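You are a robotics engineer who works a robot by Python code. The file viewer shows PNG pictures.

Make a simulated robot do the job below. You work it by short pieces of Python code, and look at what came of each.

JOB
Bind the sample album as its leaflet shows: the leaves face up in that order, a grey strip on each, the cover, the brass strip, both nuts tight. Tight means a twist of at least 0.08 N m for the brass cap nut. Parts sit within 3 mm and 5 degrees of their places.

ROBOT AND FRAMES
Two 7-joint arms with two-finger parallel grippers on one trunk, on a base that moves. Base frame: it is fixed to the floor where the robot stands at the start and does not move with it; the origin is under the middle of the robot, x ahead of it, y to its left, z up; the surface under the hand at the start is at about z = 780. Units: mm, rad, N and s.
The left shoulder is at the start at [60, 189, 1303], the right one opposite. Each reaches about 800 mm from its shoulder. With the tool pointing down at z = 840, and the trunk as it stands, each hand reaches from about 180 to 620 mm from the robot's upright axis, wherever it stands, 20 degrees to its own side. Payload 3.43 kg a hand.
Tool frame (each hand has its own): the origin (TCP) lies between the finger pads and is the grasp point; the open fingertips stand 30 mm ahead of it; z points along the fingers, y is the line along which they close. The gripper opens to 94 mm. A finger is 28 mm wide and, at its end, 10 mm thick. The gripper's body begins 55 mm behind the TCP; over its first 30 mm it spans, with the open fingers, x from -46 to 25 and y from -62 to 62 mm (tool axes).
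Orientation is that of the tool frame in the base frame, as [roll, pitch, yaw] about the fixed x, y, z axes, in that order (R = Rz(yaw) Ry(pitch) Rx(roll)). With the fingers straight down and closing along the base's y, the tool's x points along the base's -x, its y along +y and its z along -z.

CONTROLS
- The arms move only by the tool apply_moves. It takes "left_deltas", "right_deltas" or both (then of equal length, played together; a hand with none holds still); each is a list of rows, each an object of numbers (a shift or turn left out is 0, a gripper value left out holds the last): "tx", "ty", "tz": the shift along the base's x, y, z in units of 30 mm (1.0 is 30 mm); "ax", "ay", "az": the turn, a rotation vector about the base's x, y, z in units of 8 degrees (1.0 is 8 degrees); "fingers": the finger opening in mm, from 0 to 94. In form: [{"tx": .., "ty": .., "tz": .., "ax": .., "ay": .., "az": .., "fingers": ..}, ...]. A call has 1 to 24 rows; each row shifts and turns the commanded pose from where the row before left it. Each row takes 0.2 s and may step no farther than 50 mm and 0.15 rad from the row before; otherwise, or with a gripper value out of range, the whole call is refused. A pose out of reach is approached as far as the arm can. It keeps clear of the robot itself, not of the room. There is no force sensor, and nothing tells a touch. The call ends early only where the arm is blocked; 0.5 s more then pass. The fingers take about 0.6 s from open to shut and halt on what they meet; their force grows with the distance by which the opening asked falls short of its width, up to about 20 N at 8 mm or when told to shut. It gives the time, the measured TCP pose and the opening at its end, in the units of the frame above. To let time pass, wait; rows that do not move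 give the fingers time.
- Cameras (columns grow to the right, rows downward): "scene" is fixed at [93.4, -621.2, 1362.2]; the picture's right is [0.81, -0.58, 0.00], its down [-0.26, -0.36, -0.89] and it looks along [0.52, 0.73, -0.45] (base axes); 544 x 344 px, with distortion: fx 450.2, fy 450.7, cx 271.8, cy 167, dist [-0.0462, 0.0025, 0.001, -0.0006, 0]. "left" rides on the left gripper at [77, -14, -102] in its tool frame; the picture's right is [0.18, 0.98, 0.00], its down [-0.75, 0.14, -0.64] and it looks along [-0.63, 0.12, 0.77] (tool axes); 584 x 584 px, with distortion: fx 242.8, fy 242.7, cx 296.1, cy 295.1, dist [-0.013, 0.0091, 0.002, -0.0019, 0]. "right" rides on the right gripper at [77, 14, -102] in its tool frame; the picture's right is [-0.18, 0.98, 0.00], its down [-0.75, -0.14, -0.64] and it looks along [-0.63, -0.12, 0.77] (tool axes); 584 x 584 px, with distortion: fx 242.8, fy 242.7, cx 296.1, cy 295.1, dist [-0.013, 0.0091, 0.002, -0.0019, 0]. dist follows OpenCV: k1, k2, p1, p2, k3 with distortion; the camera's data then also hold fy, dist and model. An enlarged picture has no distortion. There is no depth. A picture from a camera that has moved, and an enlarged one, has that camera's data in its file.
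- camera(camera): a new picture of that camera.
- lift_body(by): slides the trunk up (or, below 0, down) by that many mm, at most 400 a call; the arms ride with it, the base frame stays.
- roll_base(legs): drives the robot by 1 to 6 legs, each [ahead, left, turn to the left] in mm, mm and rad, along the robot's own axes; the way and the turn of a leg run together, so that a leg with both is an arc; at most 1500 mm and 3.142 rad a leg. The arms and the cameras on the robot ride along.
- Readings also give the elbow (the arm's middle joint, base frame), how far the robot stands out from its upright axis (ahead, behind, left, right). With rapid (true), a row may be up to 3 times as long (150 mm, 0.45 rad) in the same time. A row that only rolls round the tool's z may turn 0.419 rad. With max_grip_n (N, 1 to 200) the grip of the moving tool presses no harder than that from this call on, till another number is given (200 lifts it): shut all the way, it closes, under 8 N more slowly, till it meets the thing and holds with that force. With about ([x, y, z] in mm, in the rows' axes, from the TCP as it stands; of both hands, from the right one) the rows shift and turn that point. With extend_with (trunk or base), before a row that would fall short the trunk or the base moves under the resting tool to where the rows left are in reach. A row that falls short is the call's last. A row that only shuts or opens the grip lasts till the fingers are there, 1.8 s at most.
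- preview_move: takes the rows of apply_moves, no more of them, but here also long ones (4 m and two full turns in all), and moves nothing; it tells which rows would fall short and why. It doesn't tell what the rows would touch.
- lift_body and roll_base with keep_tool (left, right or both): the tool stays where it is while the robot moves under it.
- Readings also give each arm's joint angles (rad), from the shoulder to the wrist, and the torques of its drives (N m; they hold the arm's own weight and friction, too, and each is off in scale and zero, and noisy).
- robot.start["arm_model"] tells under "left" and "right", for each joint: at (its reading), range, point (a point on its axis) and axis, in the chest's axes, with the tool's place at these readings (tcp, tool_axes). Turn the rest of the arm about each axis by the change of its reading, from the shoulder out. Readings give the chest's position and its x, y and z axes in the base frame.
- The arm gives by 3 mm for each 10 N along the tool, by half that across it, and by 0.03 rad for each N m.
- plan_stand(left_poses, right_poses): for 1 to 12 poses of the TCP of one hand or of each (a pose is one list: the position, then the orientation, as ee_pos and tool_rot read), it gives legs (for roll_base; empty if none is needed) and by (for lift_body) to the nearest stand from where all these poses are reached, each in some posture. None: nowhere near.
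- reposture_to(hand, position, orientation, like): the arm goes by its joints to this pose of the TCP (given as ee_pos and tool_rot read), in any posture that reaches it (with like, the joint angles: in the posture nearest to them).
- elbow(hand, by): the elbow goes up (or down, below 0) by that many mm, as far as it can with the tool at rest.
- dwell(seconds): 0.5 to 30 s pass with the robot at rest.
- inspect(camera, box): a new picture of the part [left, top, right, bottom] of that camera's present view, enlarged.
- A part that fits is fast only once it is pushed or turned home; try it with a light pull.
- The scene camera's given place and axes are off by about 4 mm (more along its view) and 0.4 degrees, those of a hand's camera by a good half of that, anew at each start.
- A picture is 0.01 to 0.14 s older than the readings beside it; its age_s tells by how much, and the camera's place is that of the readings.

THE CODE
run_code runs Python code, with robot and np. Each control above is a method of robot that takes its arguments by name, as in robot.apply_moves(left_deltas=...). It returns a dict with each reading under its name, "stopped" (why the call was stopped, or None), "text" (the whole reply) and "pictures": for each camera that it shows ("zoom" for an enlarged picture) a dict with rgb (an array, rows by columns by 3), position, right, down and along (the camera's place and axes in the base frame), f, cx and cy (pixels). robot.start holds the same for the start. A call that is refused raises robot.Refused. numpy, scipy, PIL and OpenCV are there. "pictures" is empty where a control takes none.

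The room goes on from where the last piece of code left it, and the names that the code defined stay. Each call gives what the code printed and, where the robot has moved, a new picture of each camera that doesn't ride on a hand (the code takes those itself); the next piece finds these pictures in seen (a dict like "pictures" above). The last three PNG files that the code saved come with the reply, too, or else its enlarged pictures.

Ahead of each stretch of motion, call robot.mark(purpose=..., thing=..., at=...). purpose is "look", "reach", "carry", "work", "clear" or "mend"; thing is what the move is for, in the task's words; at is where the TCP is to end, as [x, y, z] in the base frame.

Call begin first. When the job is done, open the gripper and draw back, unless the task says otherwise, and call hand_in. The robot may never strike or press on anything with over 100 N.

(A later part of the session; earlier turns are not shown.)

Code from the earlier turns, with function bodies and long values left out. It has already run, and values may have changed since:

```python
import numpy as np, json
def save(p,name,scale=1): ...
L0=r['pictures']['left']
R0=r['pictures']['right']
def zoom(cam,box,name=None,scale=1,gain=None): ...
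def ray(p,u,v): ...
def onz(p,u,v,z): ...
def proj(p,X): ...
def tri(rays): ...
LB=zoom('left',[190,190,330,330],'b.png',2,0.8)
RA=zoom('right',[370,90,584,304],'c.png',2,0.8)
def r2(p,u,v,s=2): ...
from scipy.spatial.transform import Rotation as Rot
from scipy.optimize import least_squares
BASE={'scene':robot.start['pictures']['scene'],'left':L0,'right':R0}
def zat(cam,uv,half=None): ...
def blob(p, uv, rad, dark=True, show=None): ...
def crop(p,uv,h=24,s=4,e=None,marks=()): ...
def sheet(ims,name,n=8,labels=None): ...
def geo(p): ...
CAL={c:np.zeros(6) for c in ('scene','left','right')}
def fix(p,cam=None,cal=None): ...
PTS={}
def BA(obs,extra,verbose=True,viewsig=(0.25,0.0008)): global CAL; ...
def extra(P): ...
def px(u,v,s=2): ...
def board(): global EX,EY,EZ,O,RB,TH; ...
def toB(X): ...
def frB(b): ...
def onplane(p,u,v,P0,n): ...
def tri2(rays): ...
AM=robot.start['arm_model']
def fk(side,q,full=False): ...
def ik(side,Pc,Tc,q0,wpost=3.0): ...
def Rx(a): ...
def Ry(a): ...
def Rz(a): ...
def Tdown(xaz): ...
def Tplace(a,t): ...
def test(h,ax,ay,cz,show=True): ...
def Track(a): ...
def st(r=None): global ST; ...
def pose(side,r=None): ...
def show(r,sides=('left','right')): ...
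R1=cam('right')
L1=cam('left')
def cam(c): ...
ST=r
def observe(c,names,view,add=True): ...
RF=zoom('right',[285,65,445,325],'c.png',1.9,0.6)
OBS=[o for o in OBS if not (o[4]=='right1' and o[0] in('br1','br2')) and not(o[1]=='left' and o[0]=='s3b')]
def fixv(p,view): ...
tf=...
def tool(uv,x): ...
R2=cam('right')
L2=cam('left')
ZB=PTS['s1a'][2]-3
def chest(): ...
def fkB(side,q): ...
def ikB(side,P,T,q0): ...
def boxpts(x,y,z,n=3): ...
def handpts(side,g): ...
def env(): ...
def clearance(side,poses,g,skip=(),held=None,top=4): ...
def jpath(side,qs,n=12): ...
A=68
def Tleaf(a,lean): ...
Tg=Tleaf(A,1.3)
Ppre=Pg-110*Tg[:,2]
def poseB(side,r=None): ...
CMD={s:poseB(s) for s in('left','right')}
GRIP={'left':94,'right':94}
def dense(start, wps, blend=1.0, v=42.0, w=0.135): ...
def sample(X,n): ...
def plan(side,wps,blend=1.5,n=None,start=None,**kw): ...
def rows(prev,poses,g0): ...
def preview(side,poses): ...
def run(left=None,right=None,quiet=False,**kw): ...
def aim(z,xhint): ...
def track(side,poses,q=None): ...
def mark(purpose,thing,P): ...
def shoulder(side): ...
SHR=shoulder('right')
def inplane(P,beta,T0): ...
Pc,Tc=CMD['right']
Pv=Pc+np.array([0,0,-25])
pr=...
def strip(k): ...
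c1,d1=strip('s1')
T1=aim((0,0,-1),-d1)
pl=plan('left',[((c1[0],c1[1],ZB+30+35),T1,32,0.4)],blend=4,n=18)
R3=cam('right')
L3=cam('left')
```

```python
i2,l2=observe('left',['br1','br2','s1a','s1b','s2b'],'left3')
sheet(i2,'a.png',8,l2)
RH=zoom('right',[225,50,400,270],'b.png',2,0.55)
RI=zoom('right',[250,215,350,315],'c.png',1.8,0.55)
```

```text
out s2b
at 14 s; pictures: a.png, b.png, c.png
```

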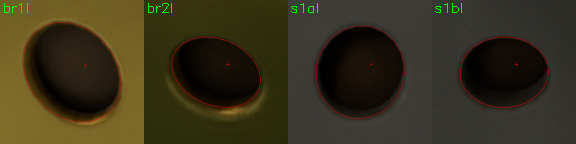

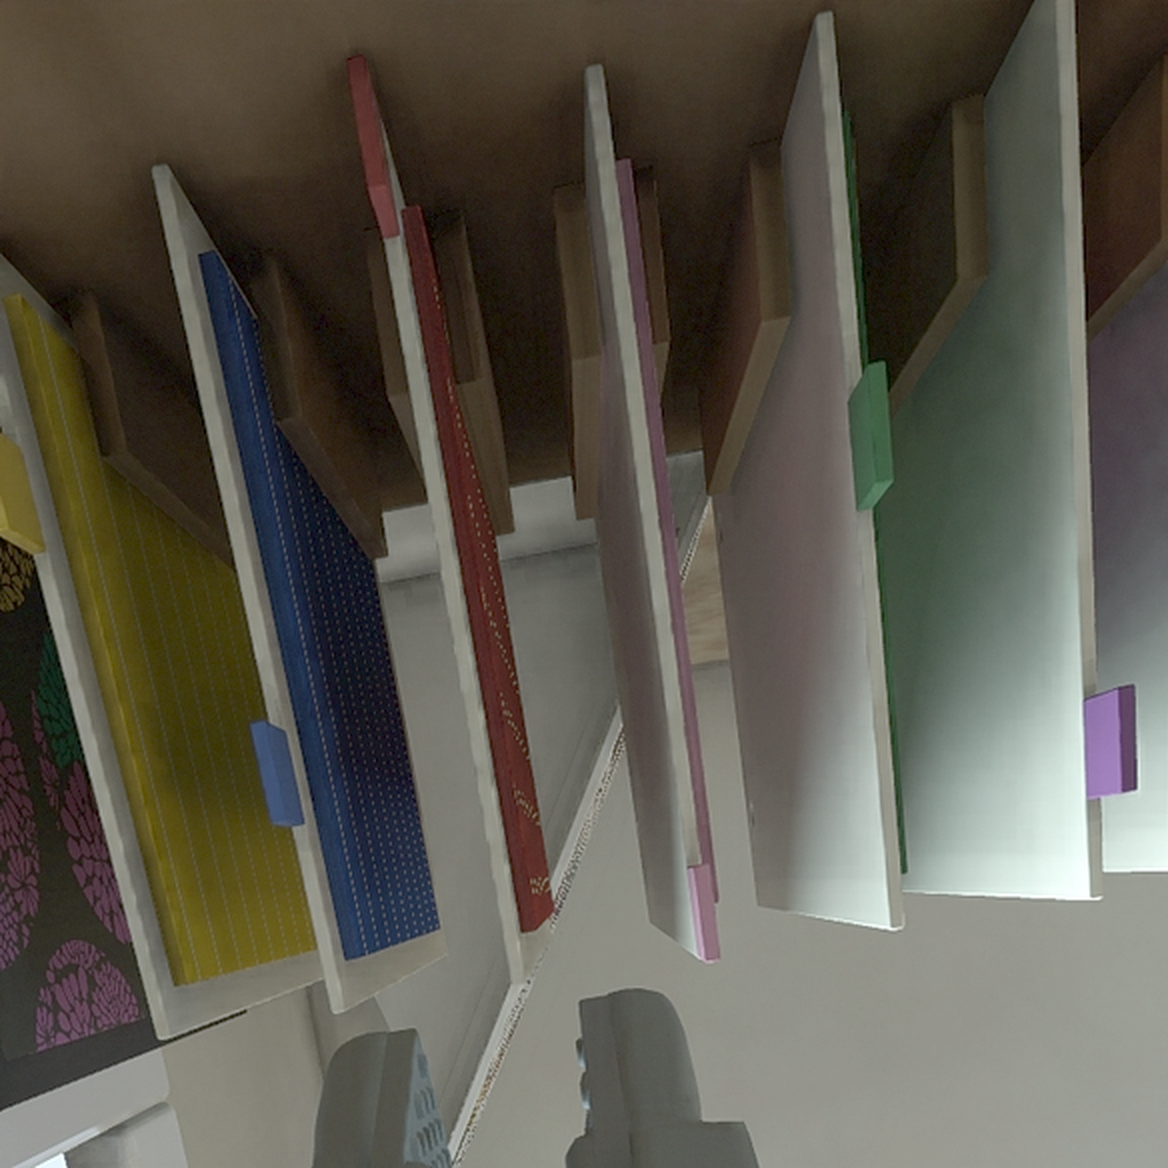

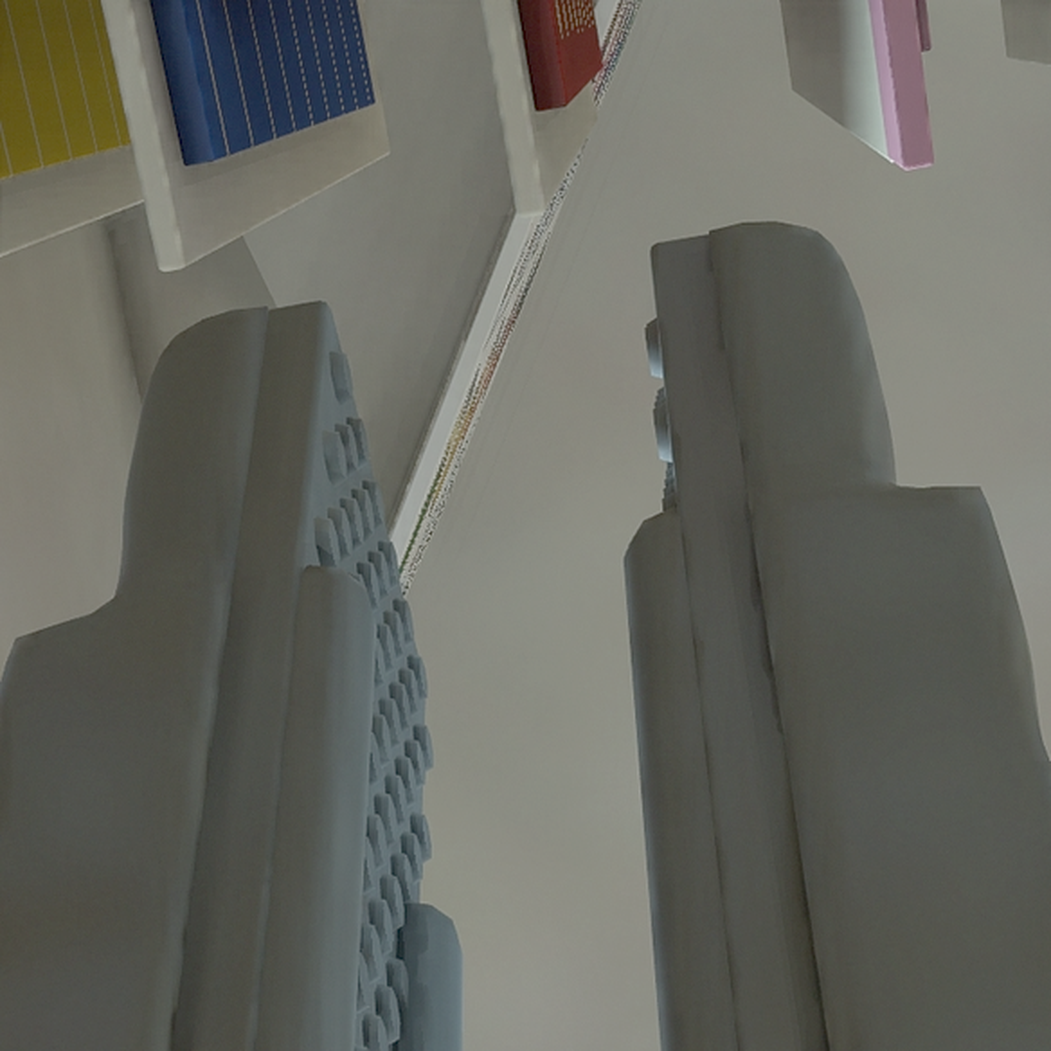

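```python
VV=BA(OBS,extra,verbose=False,viewsig=(0.7,0.0012)); ZB=PTS['s1a'][2]-3
print(ZB,toB(PTS['p1']),toB(PTS['p2']),{k:np.round(v,3) for k,v in CAL.items()},VV['left3'])
def toolcam(p,side,r=None):
    # picture geometry in the tool frame
    P,T=pose(side,r); q=fix(p,side); q=dict(q)
    q['position']=T.T@(q['position']-P)
    for k in('right','down','along'): q[k]=T.T@q[k]
    return q
ti=toolcam(RI,'right'); print(ti['position'],ti['along'],toolcam(L3,'left')['position'])
for uv in((326,302),(652,246)): print(onz(ti,*px(*uv,1.8),30))
rh=fix(RH,'right'); rf=fixv(RF,'right1'); Pm,Tm=poseB('right')
for k,uv in {'yellow':(163,1037),'blue':(338,1011),'red':(517,982),'green':(897,929),'purple':(1095,898)}.items():
    X,e=tri([ray(rh,*px(*uv)),ray(rf,*px(*tf[k],1.9))]); print(k,toB(X),np.round(e,1),toB(onplane(rh,*px(*uv),frB((0,63,0)),EY)))
for k,uv in {'blue':(160,167),'pink':(594,67),'green':(824,14),'red mid':(393,240)}.items(): print(k,toB(onplane(rh,*px(*uv),frB((0,63,0)),EY)))
print('thick',[toB(onplane(rh,*px(*uv),frB((0,y,0)),EY)) for uv,y in(((585,67),63),((603,66),63),((606,161),67),((631,159),67))])
tl=toolcam(L3,'left'); print('s1 in left tool',[pose('left')[1].T@(onz(fix(o[2],'left'),*o[3],ZB+3)-pose('left')[0]) for o in OBS if o[4]=='left3'])
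LG=zoom('left',[245,210,365,330],'a.png',1.8,0.6)
```

```text
789.5547891265581 [-34.73  -0.1  849.38] [ 35.1   -0.16 849.41] {'scene': array([ 3.16, -1.39,  3.08,  0.  ,  0.01, -0.  ]), 'left': array([-0.02,  1.23, -0.55,  0.  ,  0.  ,  0.  ]), 'right': array([-1.03, -1.89,  0.39, -0.  , -0.  ,  0.  ])} [ 0.57 -0.37  0.05 -0.    0.    0.  ]
[  80.5    12.52 -100.1 ] [-0.63 -0.12  0.76] [  74.07  -13.53 -103.68]
[13.72 -9.09 30.  ]
[13.73  9.61 30.  ]
yellow [286.28  63.71 908.7 ] [0.1 0.1] [285.98  63.   908.63]
blue [254.96  63.01 908.83] [0.6 0.6] [254.39  63.   908.68]
red [223.92  62.86 908.51] [0.9 0.9] [223.03  63.   908.33]
green [160.91  61.78 908.97] [0.8 0.8] [159.79  63.   908.97]
purple [129.12  61.92 908.71] [0.3 0.3] [128.38  63.   908.77]
blue [257.62  63.   787.48]
pink [194.59  63.   787.42]
green [163.09  63.   787.38]
red mid [225.76  63.   802.02]
thick [array([195.82,  63.  , 787.19]), array([193.35,  63.  , 787.53]), array([193.98,  67.  , 796.55]), array([190.42,  67.  , 796.96])]
s1 in left tool [array([ 24.18, -63.37,  60.84]), array([-45.23, -63.77,  60.77]), array([31.98, -1.85, 61.07]), array([-37.93,  -1.97,  61.  ])]
at 14 s; pictures: a.png
```

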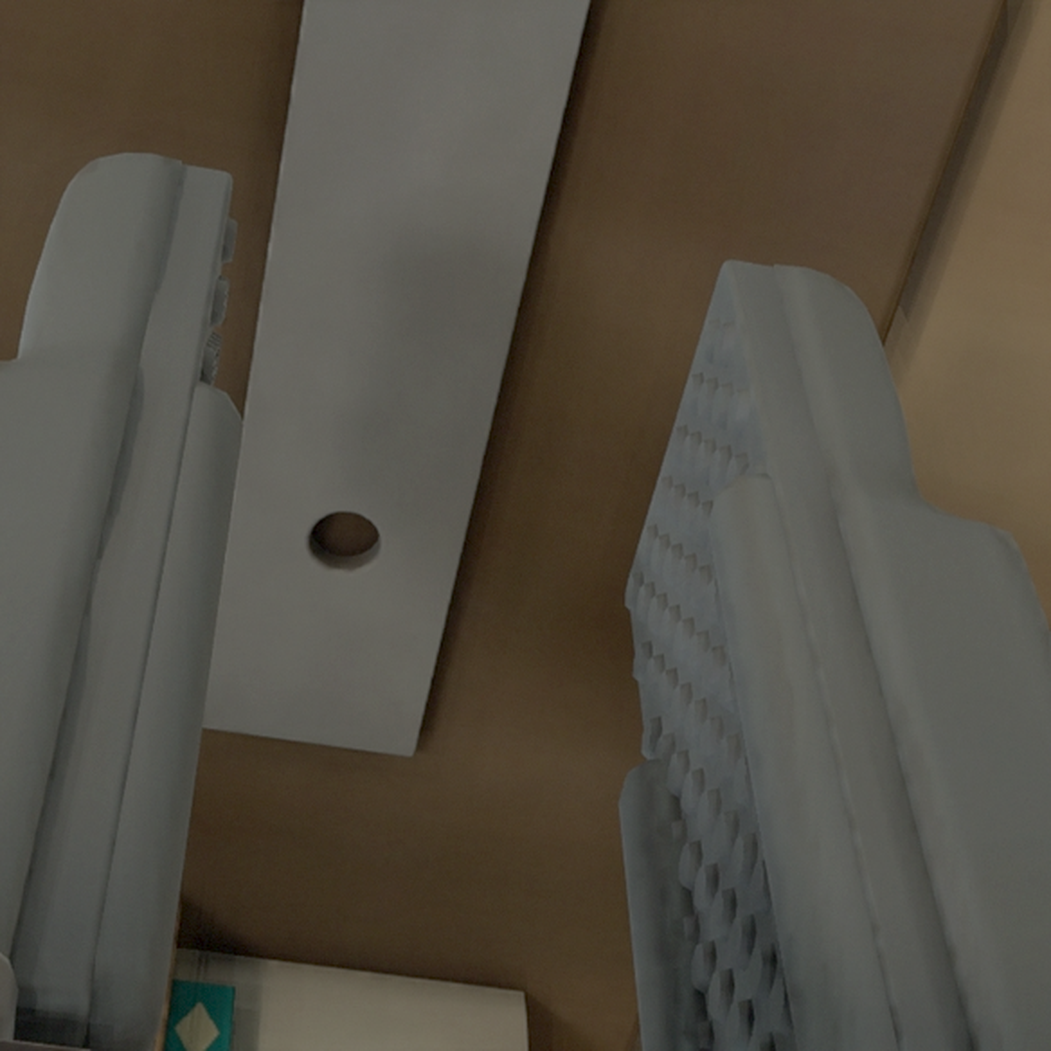

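```python
tg=toolcam(LG,'left'); tb=toolcam(LB,'left',robot.start)
for z in(28,30,32): print(z,onz(tg,*px(232,175,1.8),z),onz(tg,*px(726,262,1.8),z),onz(tb,*px(218,254),z))
def rebase(side):
    P,T=poseB(side); CMD[side]=(P,CMD[side][1])
rebase('right'); rebase('left')
Tg=Tleaf(A,1.45); Pg=np.array([222.1,66.5,886.5])
def leafpts(P,T,x,top=908.5,h=120,y0=63,L=168.5,lean=1.45):
    pts=np.array([[x+(top-z)*np.tan(np.radians(lean)),y,z] for y in np.linspace(y0,y0+L,9) for z in np.linspace(top-h,top,7)])
    return (pts-P)@T
held=leafpts(Pg,Tg,223)
HOLES=(np.array([[223-1.25+95*.0253,219.3,813.5],[223-1.25+25*.0253,219.3,883.5]])-Pg)@Tg
print('holes in tool',HOLES)
def placepose(H,t,zh,a=A):
    T=Tplace(a,t); return np.array([0,0,zh])-T@H.mean(0),T
Ph,Th=placepose(HOLES,12,858); print(Ph,Ph+HOLES@Th.T)
Pout=np.array([Pg[0],-125,945])
pr=plan('right',[(Pg,Tg,16,.8),(Pg+[0,-20,30],Tg),(Pout,Tg),((Ph+Pout)/2+[0,-10,20],Rx(-5)@Ry(45)@Tg),(Ph+[0,0,8],Th),(Ph-[0,0,45],Th)],blend=1)
print(len(pr),track('right',pr)[[5,12,-1]])
print(robot.preview_move(right_deltas=rows(CMD['right'],pr[::2],16))['text'])
print(clearance('right',[p[:2] for p in pr],16,skip=('red',),top=6))
```

```text
28 [ 11.87 -15.97  28.  ] [11.78 17.81 28.  ] [ 12.12 -47.22  28.  ]
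30 [ 10.93 -16.01  30.  ] [10.83 18.29 30.  ] [ 11.18 -47.73  30.  ]
32 [  9.98 -16.05  32.  ] [ 9.88 18.77 32.  ] [ 10.23 -48.25  32.  ]
holes in tool [[ 10.47  -0.21 169.03]
 [-54.45  -0.21 142.8 ]]
[  38.02 -149.42  889.97] [[-35.01   0.   858.  ]
 [ 35.01  -0.   858.  ]]
23 [[ 0.78  1.24  0.19  1.37 -1.73 -1.22  0.34  0.    0.65]
 [ 1.09  1.22  0.12  1.45 -2.2  -1.37  0.85  0.    0.57]
 [ 1.19  1.58  0.09  1.4  -2.42 -1.43  1.7   0.    0.44]]
every row is in reach
[(('finger', 'pink'), np.float64(2.4), 3), (('finger', 'blue'), np.float64(6.4), 3), (('tip', 'pink'), np.float64(7.3), 2), (('tip', 'blue'), np.float64(11.1), 4), (('body', 'board'), np.float64(14.4), 22), (('body', 's6'), np.float64(16.4), 22)]
at 14 s; pictures: scene
```

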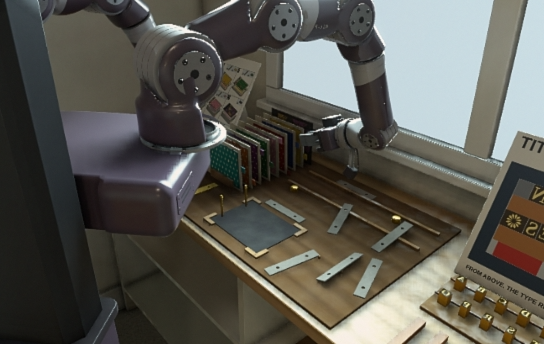

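```python
def rawtool(p,side,r):
    P,T=pose(side,r); q=geo(p)
    q['position']=T.T@(np.array(q['position'])-P)
    for k in('right','down','along'): q[k]=T.T@np.array(q[k])
    return q
FING=[('right',rawtool(RI,'right',ST),px(326,302,1.8),-1,16.3),('right',rawtool(RI,'right',ST),px(652,246,1.8),1,16.3),
 ('left',rawtool(LG,'left',ST),px(232,175,1.8),-1,32),('left',rawtool(LG,'left',ST),px(726,262,1.8),1,32),('left',rawtool(LB,'left',robot.start),px(218,254),-1,93.9),
 ('right',rawtool(RF,'right',{'right_ee_pos':[772.1,176.2,1117.0],'right_tool_rot':[-3.141,-0.001,-2.306]}),px(617,690,1.9),1,94),('right',rawtool(RA,'right',robot.start),px(60,748),1,94)]
def BA(obs,extra,verbose=True,viewsig=(0.7,0.0012)):
    global CAL,FP
    names=sorted({o[0] for o in obs}); views=sorted({o[4] for o in obs if o[1]!='scene'})
    P0=[]
    for n in names:
        if n in PTS: P0.append(PTS[n]); continue
        o=[o for o in obs if o[0]==n][0]; P0.append(onz(fix(o[2],o[1]),*o[3],850 if n[0]=='p' else 790))
    x0=np.concatenate([CAL['scene'],CAL['left'],CAL['right'],np.ravel([VV.get(v,np.zeros(6)) for v in views]),np.ravel(P0),[13,1]])
    def unpack(x):
        cal={'scene':x[:6],'left':x[6:12],'right':x[12:18]}
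        vv={v:x[18+6*i:24+6*i] for i,v in enumerate(views)}
        P={n:x[18+6*len(views)+3*i:][:3] for i,n in enumerate(names)}
        return cal,vv,P
    pre=[]
    for n,cam_,g,uv,view in obs:
        A_=np.stack([g['right'],g['down'],g['along']],1).astype(float); U,_,Vt=np.linalg.svd(A_); A_=U@Vt
        d=A_.T@ray(g,*uv)[1]; pre.append((A_,np.array(g['position']),d[:2]/d[2]))
    def res(x,rep=False):
        cal,vv,P=unpack(x); r=[]
        Rv={v:None for v in views}; D={}
        for (n,cam_,g,uv,view),(A_,pos,xy) in zip(obs,pre):
            if view not in D:
                d=cal[cam_]+(vv[view] if view in vv else 0); D[view]=(d[:3],Rot.from_rotvec(d[3:]).as_matrix())
            t,R=D[view]; X=R.T@(A_.T@(P[n]-pos)-t)
            e=X[:2]-xy*X[2]; sg=0.0003*abs(X[2])+0.05
            if n[0] in 'cL': sg*=2.5
            r+=list(e/sg)
            if rep and np.abs(e/sg).max()>2.5: print('  big',n,view,e)
        for s,g,uv,sgn,op in FING:
            q=fix(g,s,cal); X=np.array([x[-2],sgn*(op/2+x[-1]),29.7]); e=(proj(q,X)-uv)*((X-q['position'])@q['along'])/g['f']; r+=list(e/0.2)
            if rep: print('  fing',s,e)
        r.append((x[-2]-13)/1.5)
        r+=list(cal['scene']/np.array([3,3,6,.005,.005,.005]))
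        for c in('left','right'): r+=list(cal[c]/np.array([1.7,1.7,3,.003,.003,.003]))
        for v in views: r+=list(vv[v]/np.array([viewsig[0]]*3+[viewsig[1]]*3))
        r+=extra(P)
        return np.array(r)
    s=least_squares(res,x0,loss='soft_l1',f_scale=2,x_scale='jac')
    cal,vv,P=unpack(s.x); CAL={k:v.copy() for k,v in cal.items()}; PTS.update({k:v.copy() for k,v in P.items()}); FP=s.x[-2:]
    if verbose:
        res(s.x,True); print('cost',s.cost,len(s.fun),'finger',FP)
        cov=np.linalg.pinv(s.jac.T@s.jac); _,_,sd=unpack(np.sqrt(np.diag(cov)))
        for c in CAL: print(c,CAL[c][:3],np.degrees(CAL[c][3:]))
        for n in('p1','p2','s1a','s8a'): print(n,toB(P[n]),sd[n])
        for v in views: print(v,vv[v][:3],np.degrees(vv[v][3:]))
    return vv
VV=BA(OBS,extra); ZB=PTS['s1a'][2]-3; print(ZB,np.linalg.norm(PTS['p1']-PTS['p2']))
rh=fix(RH,'right')
for k,uv in {'blue':(160,167),'pink':(594,67),'red mid':(393,240),'red top':(517,982)}.items(): print(k,toB(onplane(rh,*px(*uv),frB((0,63,0)),EY)))
print('s1 in left tool',[pose('left')[1].T@(onz(fixv(o[2],'left3'),*o[3],ZB+3)-pose('left')[0]) for o in OBS if o[4]=='left3'][2:])
print('s1 in left tool',[pose('left')[1].T@(onz(fix(o[2],'left'),*o[3],ZB+3)-pose('left')[0]) for o in OBS if o[4]=='left3'][2:])
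```

```text
fing right [0.25 0.9 ]
  fing right [0.11 0.99]
  fing left [-0.14 -0.08]
  fing left [ 0.15 -0.02]
  fing left [-0.05  0.07]
  fing right [ 0.02 -0.83]
  fing right [-0.81 -1.15]
cost 52.60207147024125 244 finger [12.53  0.94]
scene [6.31 0.51 3.88] [ 0.02  0.13 -0.26]
left [-1.08 -0.69  1.12] [ 0.08  0.29 -0.1 ]
right [-1.39 -2.32  3.79] [-0.03  0.09 -0.17]
p1 [-33.99  -0.46 846.42] [0.9  0.48 0.91]
p2 [ 35.92  -0.27 846.43] [0.91 0.81 0.91]
s1a [-58.14 201.46 789.4 ] [0.85 0.46 0.93]
s8a [303.01 -82.41 789.39] [1.11 0.68 0.93]
left0 [-0.02  0.78  0.36] [-0.    0.04 -0.02]
left1 [-0.69 -0.1   0.27] [ 0.01 -0.01  0.03]
left2 [ 0.17 -0.02 -0.39] [-0.01  0.   -0.02]
left3 [ 1.09 -0.27  0.53] [-0.    0.02  0.01]
right0 [-0.17 -0.05 -0.05] [-0.01 -0.02  0.  ]
right1 [ 0.83  0.02 -0.23] [-0.01 -0.    0.05]
right2 [-0.55 -0.28 -0.56] [ 0.03  0.03 -0.  ]
786.397783790789 69.91771636725696
blue [257.78  63.   789.73]
pink [195.69  63.   789.43]
red mid [226.35  63.   803.93]
red top [223.3   63.   908.64]
s1 in left tool [array([32.3 , -1.55, 64.23]), array([-37.64,  -1.41,  64.16])]
s1 in left tool [array([32.08, -2.68, 64.23]), array([-38.1 ,  -2.55,  64.16])]
at 14 s; pictures: none, as the robot has not moved
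```

```python
for s,g,uv,sgn,op in FING: print(s,g['position'],g['along']*100,g['right']*100)
for p in (R3,RH,RI,cam('right'),L3,LG,cam('left')): print(p['position'],p['along']*100)
print(ST['right_ee_pos'],ST['left_ee_pos'])
```

```text
right [  79.13   13.31 -101.62] [-63.35 -11.85  76.46] [-18.49  98.28  -0.09]
right [  79.13   13.31 -101.62] [-63.35 -11.85  76.46] [-18.49  98.28  -0.09]
left [  74.65  -13.62 -102.47] [-63.12  11.78  76.67] [18.34 98.31 -0.02]
left [  74.65  -13.62 -102.47] [-63.12  11.78  76.67] [18.34 98.31 -0.02]
left [  75.11  -13.49 -102.83] [-63.11  11.81  76.66] [18.34 98.3  -0.04]
right [  75.     14.18 -100.73] [-62.82 -11.72  76.92] [-18.46  98.28  -0.11]
right [  75.89   14.81 -101.32] [-63.19 -11.88  76.59] [-18.49  98.28  -0.01]
[779.3  24.3 895.3] [ 2.45 95.34 30.06]
[779.3  24.3 895.3] [ 2.45 95.34 30.06]
[779.3  24.3 895.3] [ 2.45 95.34 30.06]
[779.3  24.3 895.3] [ 2.45 95.34 30.06]
[440.3 344.2 956.1] [ 61.71  17.65 -76.69]
[440.3 344.2 956.1] [ 61.71  17.65 -76.69]
[440.3 344.2 956.1] [ 61.71  17.65 -76.69]
[780.4, 148.9, 930.5] [513.3, 364.8, 853.6]
at 14 s; pictures: none, as the robot has not moved
```

```python
print([m for m in dir(robot) if not m.startswith('_')])
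print(robot.camera(camera='right')['text'])
r=robot.dwell(seconds=0.5); print(r['right_ee_pos'],r['right_tool_rot'],r['left_ee_pos'],r['left_tool_rot'],ST['right_tool_rot'],ST['left_tool_rot'])
for s in('left','right'):
    p=cam(s); print(p['position'],rawtool(p,s,r)['position'],rawtool(p,s,r)['along']*100)
```

```text
['Refused', 'start']
taken
[780.4, 148.9, 930.9] [-3.084, 1.186, -1.425] [513.4, 364.8, 853.5] [3.138, -0.001, -3.052] [-3.081, 1.183, -1.423] [3.138, -0.001, -3.052]
[440.4 344.2 956. ] [  74.65  -13.62 -102.47] [-63.08  11.79  76.7 ]
[779.3  24.3 895.7] [  78.84   13.35 -101.84] [-63.15 -11.87  76.63]
at 14 s; pictures: scene
```

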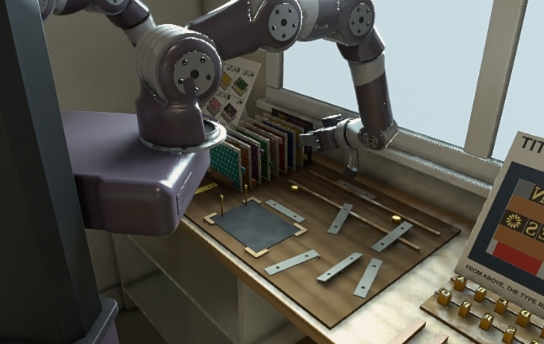

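```python
st(r)
print(R2['position']-R1['position'],(R2['along']-R1['along'])*1000,(R2['right']-R1['right'])*1000)
print(L2['position']-L1['position'],(L2['along']-L1['along'])*1000,(L2['right']-L1['right'])*1000)
def mount(side):
    s=1 if side=='right' else -1
    al=np.array([-.631,-.118*s,.767]); al/=np.linalg.norm(al); ri=np.array([al[1],-al[0],0]); ri/=np.linalg.norm(ri)
    return np.array([77,14.4*s,-102.]),np.stack([ri,np.cross(al,ri),al],1)
def tcp_from_cam(p,side):
    t,M=mount(side); A_=np.stack([p['right'],p['down'],p['along']],1); T=Rot.from_matrix(A_@M.T).as_matrix()
    return np.array(p['position'])-T@t,T
for nm,p,s,rd_ in(('L0',L0,'left',robot.start['left_ee_pos']),('R0',R0,'right',robot.start['right_ee_pos']),('L1',L1,'left',[375.2,367.7,1062.6]),('R1',R1,'right',[772.1,176.2,1117.0]),('L3',L3,'left',[513.3,364.8,853.6]),('R3',R3,'right',[780.4,148.9,930.5])):
    P,T=tcp_from_cam(p,s); print(nm,P,P-rd_,Rot.from_matrix(T).as_euler('xyz')*1000)
for s in('left','right'): print(s,fkB(s,ST[s+'_joint angles'])[0],poseB(s)[0],toB(tcp_from_cam(BASE[s],s)[0]))
```

```text
[ -1.9   0.1 -99.2] [2.8 0.7 2.3] [ 1.3  1.  -0.3]
[  -0.2   -1.2 -100.4] [-0.1 -0.7 -0.2] [0.9 0.2 0. ]
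L0 [ 380.02  362.32 1062.16] [1.92 0.92 0.86] [ 3140.52    -0.73 -3141.41]
R0 [ 490.74 -355.79 1116.34] [ 1.24  0.31 -0.56] [3140.15   -0.54 3141.08]
L1 [ 377.09  368.24 1062.59] [ 1.89  0.54 -0.01] [ 3140.52    -1.6  -3125.61]
R1 [ 773.28  177.34 1115.44] [ 1.18  1.14 -1.56] [ 3140.51    -4.44 -2306.79]
L3 [515.6  365.78 854.1 ] [2.3  0.98 0.5 ] [ 3137.78    -0.75 -3052.47]
R3 [781.65 148.43 928.85] [ 1.25 -0.47 -1.65] [-3083.45  1186.74 -1425.44]
left [-27.26 202.42 855.61] [-25.67 202.77 853.5 ] [-23.34 203.54 853.96]
right [218.85 -36.84 930.9 ] [220.78 -36.32 930.9 ] [221.96 -36.9  929.26]
at 14 s; pictures: none, as the robot has not moved
```

```python
def rawtool(p,side):
    t,M=mount(side); q=geo(p); q['position']=t; q['right'],q['down'],q['along']=M.T; return q
FING=[(s,rawtool(g,s),uv,sg,op) for s,g,uv,sg,op in FING]
WOFF={'scene':np.zeros(3),'left':np.zeros(3),'right':np.zeros(3)}
def BA(obs,extra,verbose=True,viewsig=(0.6,0.0015)):
    global CAL,FP
    names=sorted({o[0] for o in obs}); views=sorted({o[4] for o in obs if o[1]!='scene'})
    P0=[]
    for n in names:
        if n in PTS: P0.append(PTS[n]); continue
        o=[o for o in obs if o[0]==n][0]; P0.append(onz(fix(o[2],o[1]),*o[3],850 if n[0]=='p' else 790))
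    x0=np.concatenate([CAL['scene'],CAL['left'],CAL['right'],np.ravel([VV.get(v,np.zeros(6)) for v in views]),np.ravel(P0),WOFF['left'],WOFF['right'],[13,1]])
    def unpack(x):
        cal={'scene':x[:6],'left':x[6:12],'right':x[12:18]}
        vv={v:x[18+6*i:24+6*i] for i,v in enumerate(views)}
        P={n:x[18+6*len(views)+3*i:][:3] for i,n in enumerate(names)}
        return cal,vv,P
    pre=[]
    for n,cam_,g,uv,view in obs:
        A_=np.stack([g['right'],g['down'],g['along']],1).astype(float); U,_,Vt=np.linalg.svd(A_); A_=U@Vt
        d=A_.T@ray(g,*uv)[1]; pre.append((A_,np.array(g['position']),d[:2]/d[2]))
    def res(x,rep=False):
        cal,vv,P=unpack(x); r=[]; D={}; wo={'scene':0,'left':x[-8:-5],'right':x[-5:-2]}
        for (n,cam_,g,uv,view),(A_,pos,xy) in zip(obs,pre):
            if view not in D:
                d=cal[cam_]+(vv[view] if view in vv else 0); D[view]=(d[:3],Rot.from_rotvec(d[3:]).as_matrix())
            t,R=D[view]; X=R.T@(A_.T@(P[n]-pos-wo[cam_])-t)
            e=X[:2]-xy*X[2]; sg=0.0003*abs(X[2])+0.05
            if n[0] in 'cL': sg*=2.5
            r+=list(e/sg)
            if rep and np.abs(e/sg).max()>2.5: print('  big',n,view,e)
        for s,g,uv,sgn,op in FING:
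            q=fix0(g,s,cal); X=np.array([x[-2],sgn*(op/2+x[-1]),29.7]); e=(proj(q,X)-uv)*((X-q['position'])@q['along'])/g['f']; r+=list(e/0.2)
            if rep: print('  fing',s,e)
        r.append((x[-2]-13)/1.5); r+=list(x[-8:-2]/1.2)
        r+=list(cal['scene']/np.array([3,3,6,.005,.005,.005]))
        for c in('left','right'): r+=list(cal[c]/np.array([1.7,1.7,3,.003,.003,.003]))
        for v in views: r+=list(vv[v]/np.array([viewsig[0]]*3+[viewsig[1]]*3))
        r+=extra(P)
        return np.array(r)
    s=least_squares(res,x0,loss='soft_l1',f_scale=2,x_scale='jac')
    cal,vv,P=unpack(s.x); CAL={k:v.copy() for k,v in cal.items()}; PTS.update({k:v.copy() for k,v in P.items()}); FP=s.x[-2:]
    WOFF['left']=s.x[-8:-5].copy(); WOFF['right']=s.x[-5:-2].copy()
    if verbose:
        res(s.x,True); print('cost',s.cost,len(s.fun),'finger',FP,'woff',WOFF['left'],WOFF['right'])
        cov=np.linalg.pinv(s.jac.T@s.jac); _,_,sd=unpack(np.sqrt(np.diag(cov)))
        for c in CAL: print(c,CAL[c][:3],np.degrees(CAL[c][3:]))
        for n in('p1','p2','s1a','s8a'): print(n,toB(P[n]),sd[n])
        for v in views[-12:]: print(v,vv[v][:3],np.degrees(vv[v][3:]))
    return vv
fix0=fix
def fix(p,cam=None,cal=None):
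    q=fix0(p,cam,cal); q['position']=q['position']+WOFF[cam or p['cam']]; return q
def toolcam(p,side): return fix0(rawtool(p,side),side)
def campose(side,view=None):
    # TCP pose (board frame) implied by the hand camera's last picture
    q=fixv(BASE[side],view) if view else fix(BASE[side],side); t=toolcam(BASE[side],side)
    A_=np.stack([q['right'],q['down'],q['along']],1); M=np.stack([t['right'],t['down'],t['along']],1); T=A_@M.T
    return toB(q['position']-T@t['position']),RB.T@T
VV=BA(OBS,extra); ZB=PTS['s1a'][2]-3; print(ZB,np.linalg.norm(PTS['p1']-PTS['p2']))
rh=fix(RH,'right')
for k,uv in {'blue':(160,167),'pink':(594,67),'red mid':(393,240),'red top':(517,982)}.items(): print(k,toB(onplane(rh,*px(*uv),frB((0,63,0)),EY)))
print(campose('left','left3')[0],campose('left')[0],campose('right')[0],strip('s1'))
```

```text
fing right [ 0.05 -0.12]
  fing right [-0.1  -0.09]
  fing left [-0.22  0.01]
  fing left [ 0.09 -0.05]
  fing left [0.11 0.05]
  fing right [0.12 0.24]
  fing right [-0.1  -0.02]
cost 18.584905539825172 250 finger [13.2   1.01] woff [-0.29 -0.17  0.09] [-0.11  0.34 -0.05]
scene [ 2.97 -0.07  2.63] [ 0.04  0.33 -0.14]
left [-0.17  1.13  1.23] [0.07 0.08 0.08]
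right [-2.52 -2.7   1.35] [-0.04 -0.05  0.07]
p1 [-34.13  -0.68 847.87] [1.23 0.97 1.21]
p2 [ 35.75  -0.85 847.89] [1.25 1.17 1.21]
s1a [-57.39 201.29 791.  ] [1.19 1.   1.23]
s8a [302.31 -84.27 791.  ] [1.49 1.08 1.23]
left0 [-0.01  0.65  0.15] [-0.    0.04 -0.01]
left1 [-0.56 -0.13  0.16] [ 0.03 -0.03  0.04]
left2 [ 0.2  -0.08 -0.48] [-0.01 -0.01 -0.01]
left3 [ 0.33 -0.42  0.09] [0.01 0.01 0.01]
right0 [ 0.01 -0.24 -0.01] [ 0.02 -0.01 -0.03]
right1 [0.56 0.15 0.11] [-0.05 -0.01  0.05]
right2 [-0.66  0.05 -0.12] [ 0.01  0.02 -0.02]
788.0027987352638 69.88127509989002
blue [258.65  63.   787.33]
pink [196.01  63.   787.36]
red mid [227.01  63.   801.82]
red top [224.44  63.   907.46]
[-23.98 203.7  853.7 ] [-23.64 203.4  854.05] [221.88 -36.55 929.21] (array([-22.45, 201.18, 791.  ]), array([ 1., -0., -0.]))
at 14 s; pictures: none, as the robot has not moved
```

```python
board()
def rebase(side,view=None):
    P,T=campose(side,view); CMD[side]=(P,T)
cam('left'); cam('right'); rebase('left','left3'); rebase('right')
rh=fix(RH,'right'); top=toB(onplane(rh,*px(517,982),frB((0,63.5,0)),EY)); print(top,CMD['right'][0],CMD['left'][0])
Tg=Tleaf(A,1.45); Pg=np.array([top[0]-1.5+0.55,67,886])
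c1,d1=strip('s1'); T1=aim((0,0,-1),-d1); P1=np.array([c1[0],c1[1],ZB+30-0.3])
pr=plan('right',[(Pg-45*Tg[:,2],Tg,16,.7),(Pg,Tg,16,.4)],blend=1.5)
pl=plan('left',[(P1+[0,0,8],T1,30,.3),(P1,T1,30,.1)],blend=1.5,n=len(pr))
print(len(pr),len(pl)); tq=np.array(ST['left_joint torques'])
mark('reach','red leaf and grey strip',Pg)
r=run(left=pl,right=pr); print(tq,r['left_joint torques'])
R4=cam('right'); L4=cam('left'); save(R4,'a.png',1.6); save(L4,'b.png',1.6)
print(campose('left')[0],campose('right')[0],P1,Pg)
```

```text
[223.43  63.5  907.41] [221.15 -35.26 929.21] [-25.28 204.41 853.7 ]
7 7
left t 16.0 P [-25.17 201.01 819.4 ] err [-1.43 -0.89  1.7 ] rot [-0.03  0.06  0.14] grip 29.6 q [-0.53  1.14  0.33  1.23 -0.    0.45 -0.21]
right t 16.0 P [224.15  68.5  885.7 ] err [ 1.68  1.5  -0.3 ] rot [0.04 0.26 0.36] grip 16.6 q [ 0.63  1.36  0.19  1.25 -1.59 -1.17  0.35]
[ -0.41 -15.69  -7.38  -3.31   0.07   0.01   0.  ] [-0.58, -16.26, -7.15, -3.34, 0.12, -0.13, -0.05]
[-24.29 200.72 818.67] [223.63  68.84 885.96] [-23.74 201.9  817.7 ] [222.48  67.   886.  ]
at 16 s; pictures: scene, a.png, b.png
```

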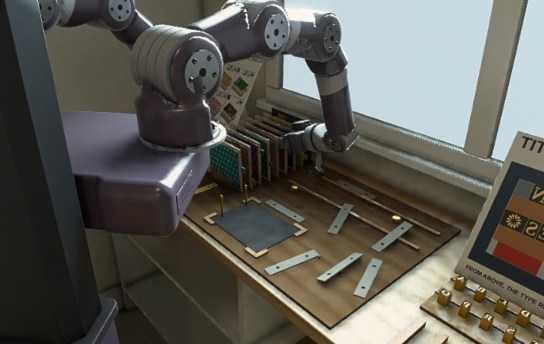

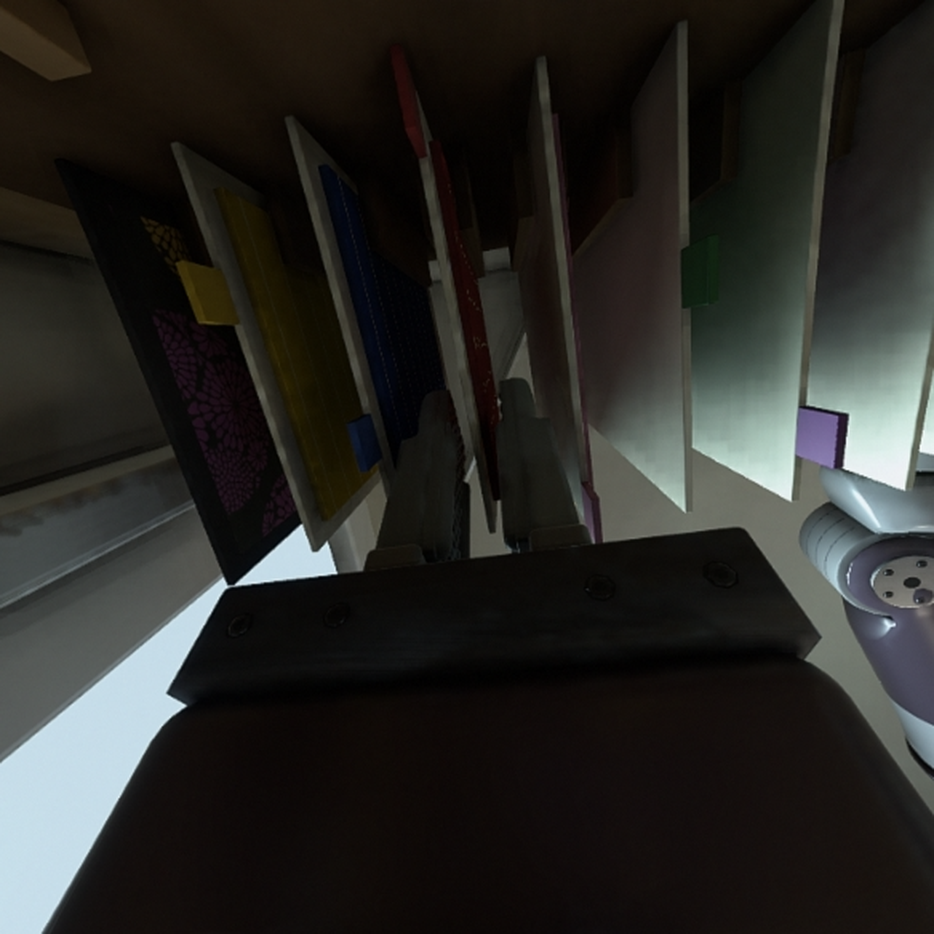

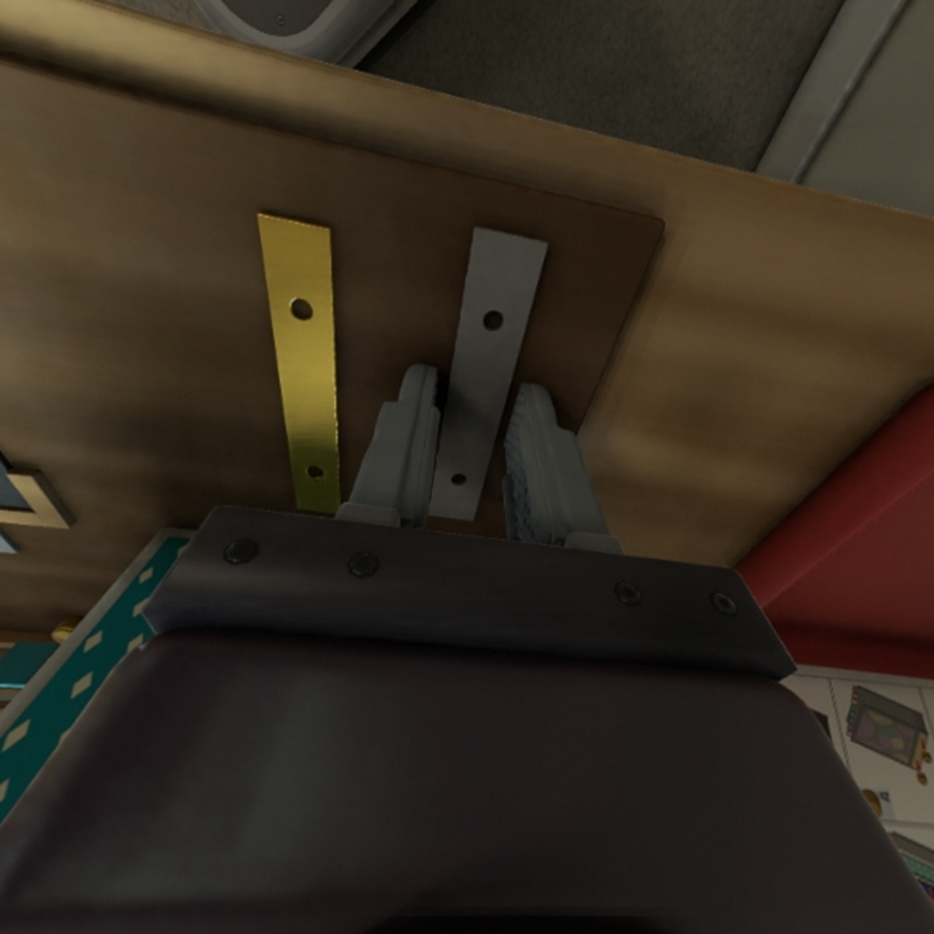

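```python
def locate(side,view,sig=(1.0,0.002)):
    ob=[o for o in OBS if o[4]==view]
    def f(d):
        r=[]
        for n,c,g,uv,_ in ob:
            q=fix(g,c,{c:CAL[c]+d}); dist=(PTS[n]-q['position'])@q['along']; r+=list((proj(q,PTS[n])-uv)*dist/g['f']/(0.0003*dist+0.06))
        return np.r_[r,d[:3]/sig[0],d[3:]/sig[1]]
    s=least_squares(f,np.zeros(6),loss='soft_l1',f_scale=2,x_scale='jac'); VV[view]=s.x
    P,T=campose(side,view); print(view,'n',len(ob),'cost %.1f'%s.cost,'TCP',P,'corr',s.x[:3],np.degrees(s.x[3:]),'vs cmd',P-CMD[side][0],np.degrees(Rot.from_matrix(T@CMD[side][1].T).as_rotvec()))
    return P,T
i2,l2=observe('left',['br1','br2','s1a','s1b'],'left4'); sheet(i2,'a.png',8,l2)
locate('left','left4')
LH=zoom('left',[240,205,365,330],'b.png',1.6,0.6)
```

```text
left4 n 4 cost 0.8 TCP [-24.45 201.73 818.33] corr [ 1.04 -0.2   0.28] [-0.   -0.01  0.04] vs cmd [-0.71 -0.16  0.63] [0.02 0.01 0.05]
at 16 s; pictures: a.png, b.png
```

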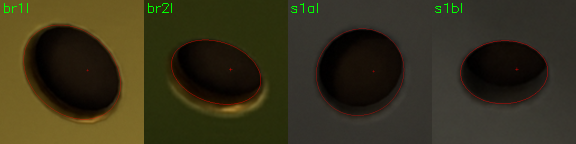

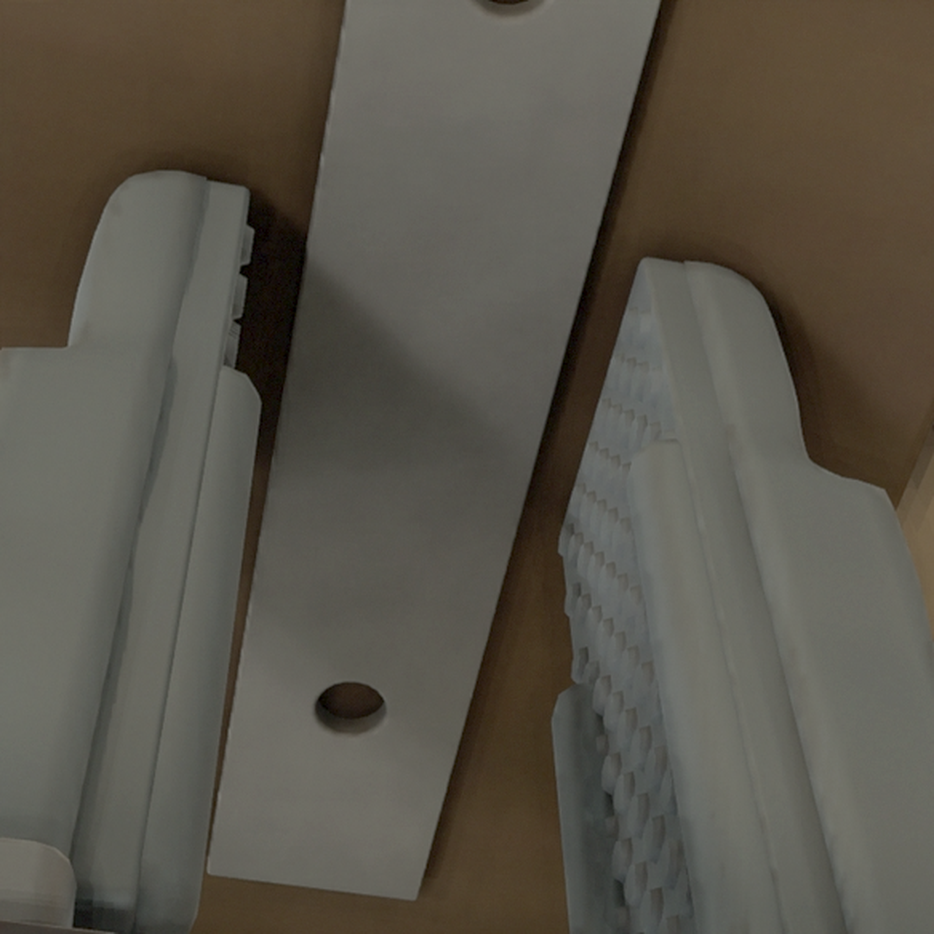

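```python
def hold(side,g,n=1,d=(0,0,0)):
    P,T=CMD[side]; return [(P+np.array(d,float),T,g)]*n
mark('reach','red leaf and grey strip',Pg)
r=run(left=hold('left',30,1,(0,0,-0.6))+hold('left',0,3,(0,0,-0.6)),right=hold('right',0,4,(-0.8,0,0))); print(r['left_joint torques'])
R5=cam('right'); L5=cam('left')
RJ=zoom('right',[215,10,375,350],'a.png',2,0.45)
LH=zoom('left',[220,130,380,335],'b.png',1.6,0.6)
```

```text
left t 17.4 P [-25.17 201.01 819.5 ] err [-1.43 -0.89  2.4 ] rot [-0.09 -0.17  0.08] grip 21.2 q [-0.53  1.14  0.33  1.23  0.01  0.45 -0.22]
right t 17.4 P [224.15  68.4  885.5 ] err [ 2.47  1.4  -0.5 ] rot [ 0.1   0.26 -0.1 ] grip 9.2 q [ 0.63  1.35  0.19  1.25 -1.58 -1.17  0.34]
[-0.61, -15.91, -7.67, -3.27, 0.0, -0.01, 0.0]
at 17 s; pictures: scene, a.png, b.png
```

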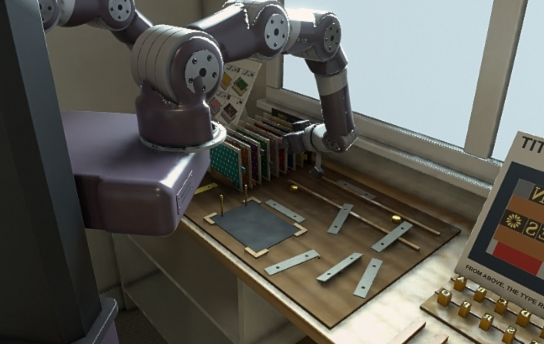

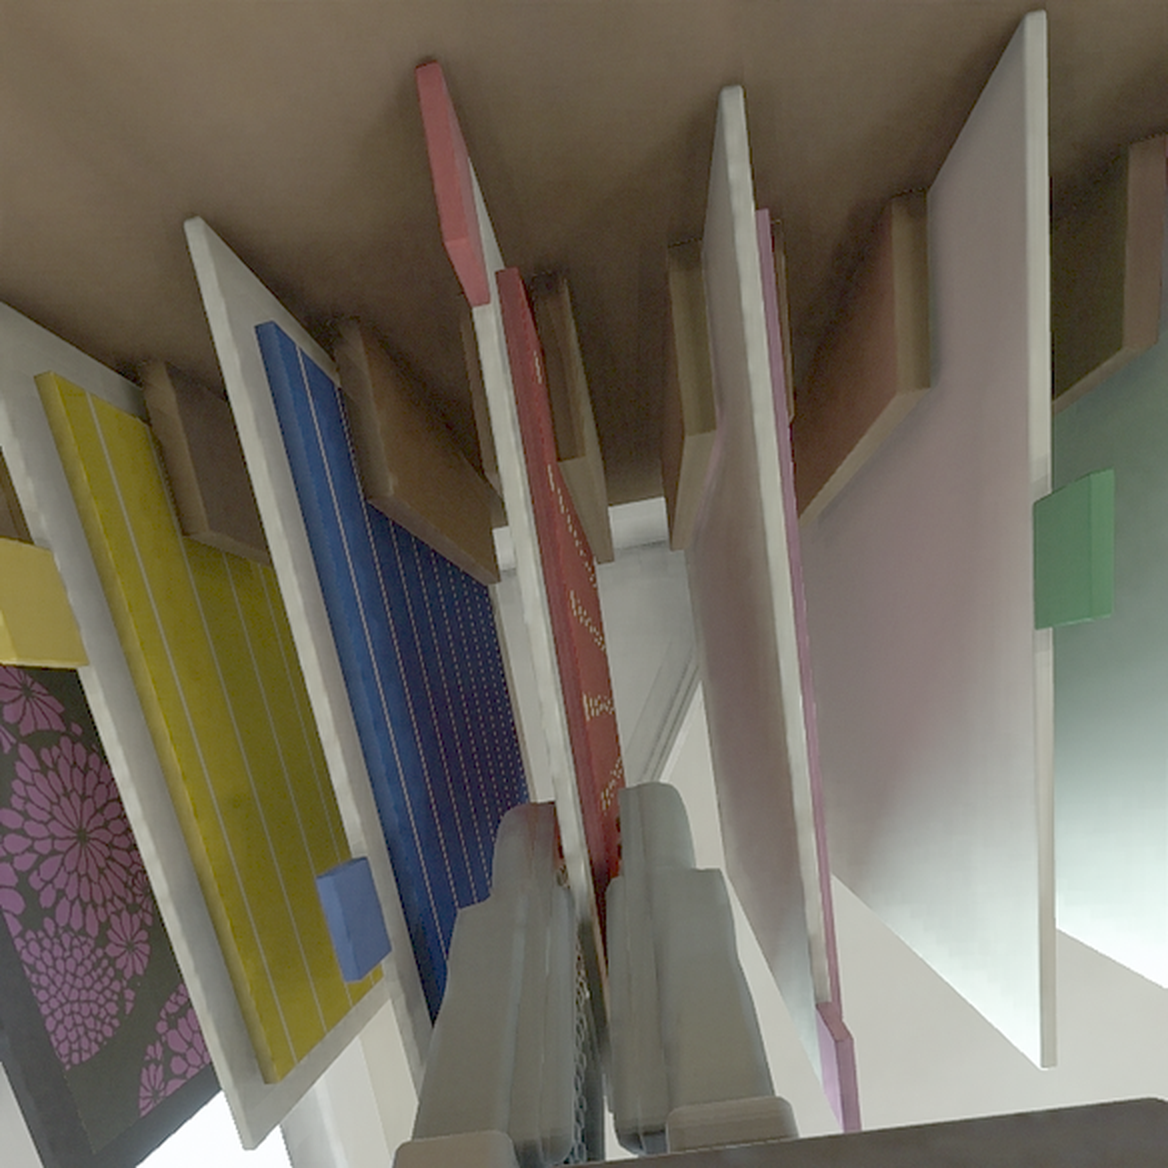

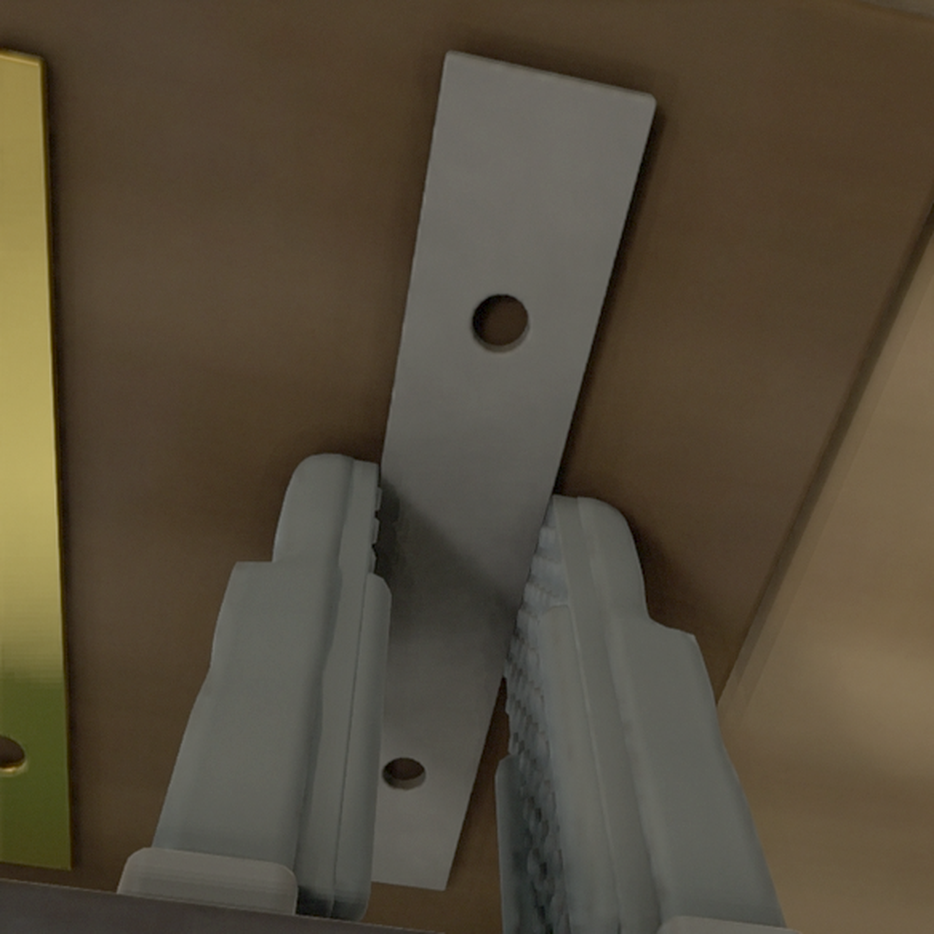

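```python
RK=zoom('right',[255,225,345,355],'a.png',2,0.4)
tk=toolcam(RJ,'right')
for uv in((555,803),(620,789)): print(onz(tk,*px(*uv),29.7))
ti=toolcam(RI,'right')
for n,uv in (('rib L',(360,585)),('rib L base',(303,567)),('rib R',(626,560)),('rib R base',(678,512)),('rib L far',(455,920))):
    print(n,onplane(ti,*px(*uv,1.8),np.array([12.5 if 'far' not in n else -10,0,0]),np.array([1.,0,0])))
print(r['text'])
```

```text
[12.68 -5.81 29.7 ]
[13.21  5.61 29.7 ]
rib L [12.5  -6.34  1.58]
rib L base [12.5  -9.27  3.92]
rib R [12.5   6.42  0.16]
rib R base [12.5   9.07  3.52]
rib L far [-10.    -6.15   2.34]
time_s: 17.4
left_ee_pos: [515.4, 362.5, 819.5]
left_tool_rot: [-3.14, 0.003, -3.053]
left_gripper_width: 21.2
left_joint angles: [-0.529, 1.136, 0.326, 1.227, 0.007, 0.447, -0.223]
left_joint torques: [-0.61, -15.91, -7.67, -3.27, 0.0, -0.01, 0.0]
left_elbow: [368.6, 318.8, 1252.8]
right_ee_pos: [775.4, 252.3, 885.5]
right_tool_rot: [-3.086, 1.188, -1.433]
right_gripper_width: 9.2
right_joint angles: [0.627, 1.354, 0.192, 1.253, -1.583, -1.166, 0.344]
right_joint torques: [-0.37, -18.89, -6.06, -2.87, 0.51, -1.29, 0.18]
right_elbow: [665.5, 38.2, 1208.6]
left joints allow a turn about the tool's z of: [2.793, -3.142]
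right joints allow a turn about the tool's z of: [2.618, -3.491]
trunk travel left (down, up): [-775.0, 215.0]
robot x, y, heading: [179.3, 52.4, 0.836]
stands out: [581.0, 263.0, 277.0, 508.0]
chest position: [180.4, 55.5, 1204.5]
chest axes: [[0.6719, 0.7406, -0.0023], [-0.7406, 0.6719, 0.0016], [0.0027, 0.0006, 1.0]]
at 17 s; pictures: a.png
```

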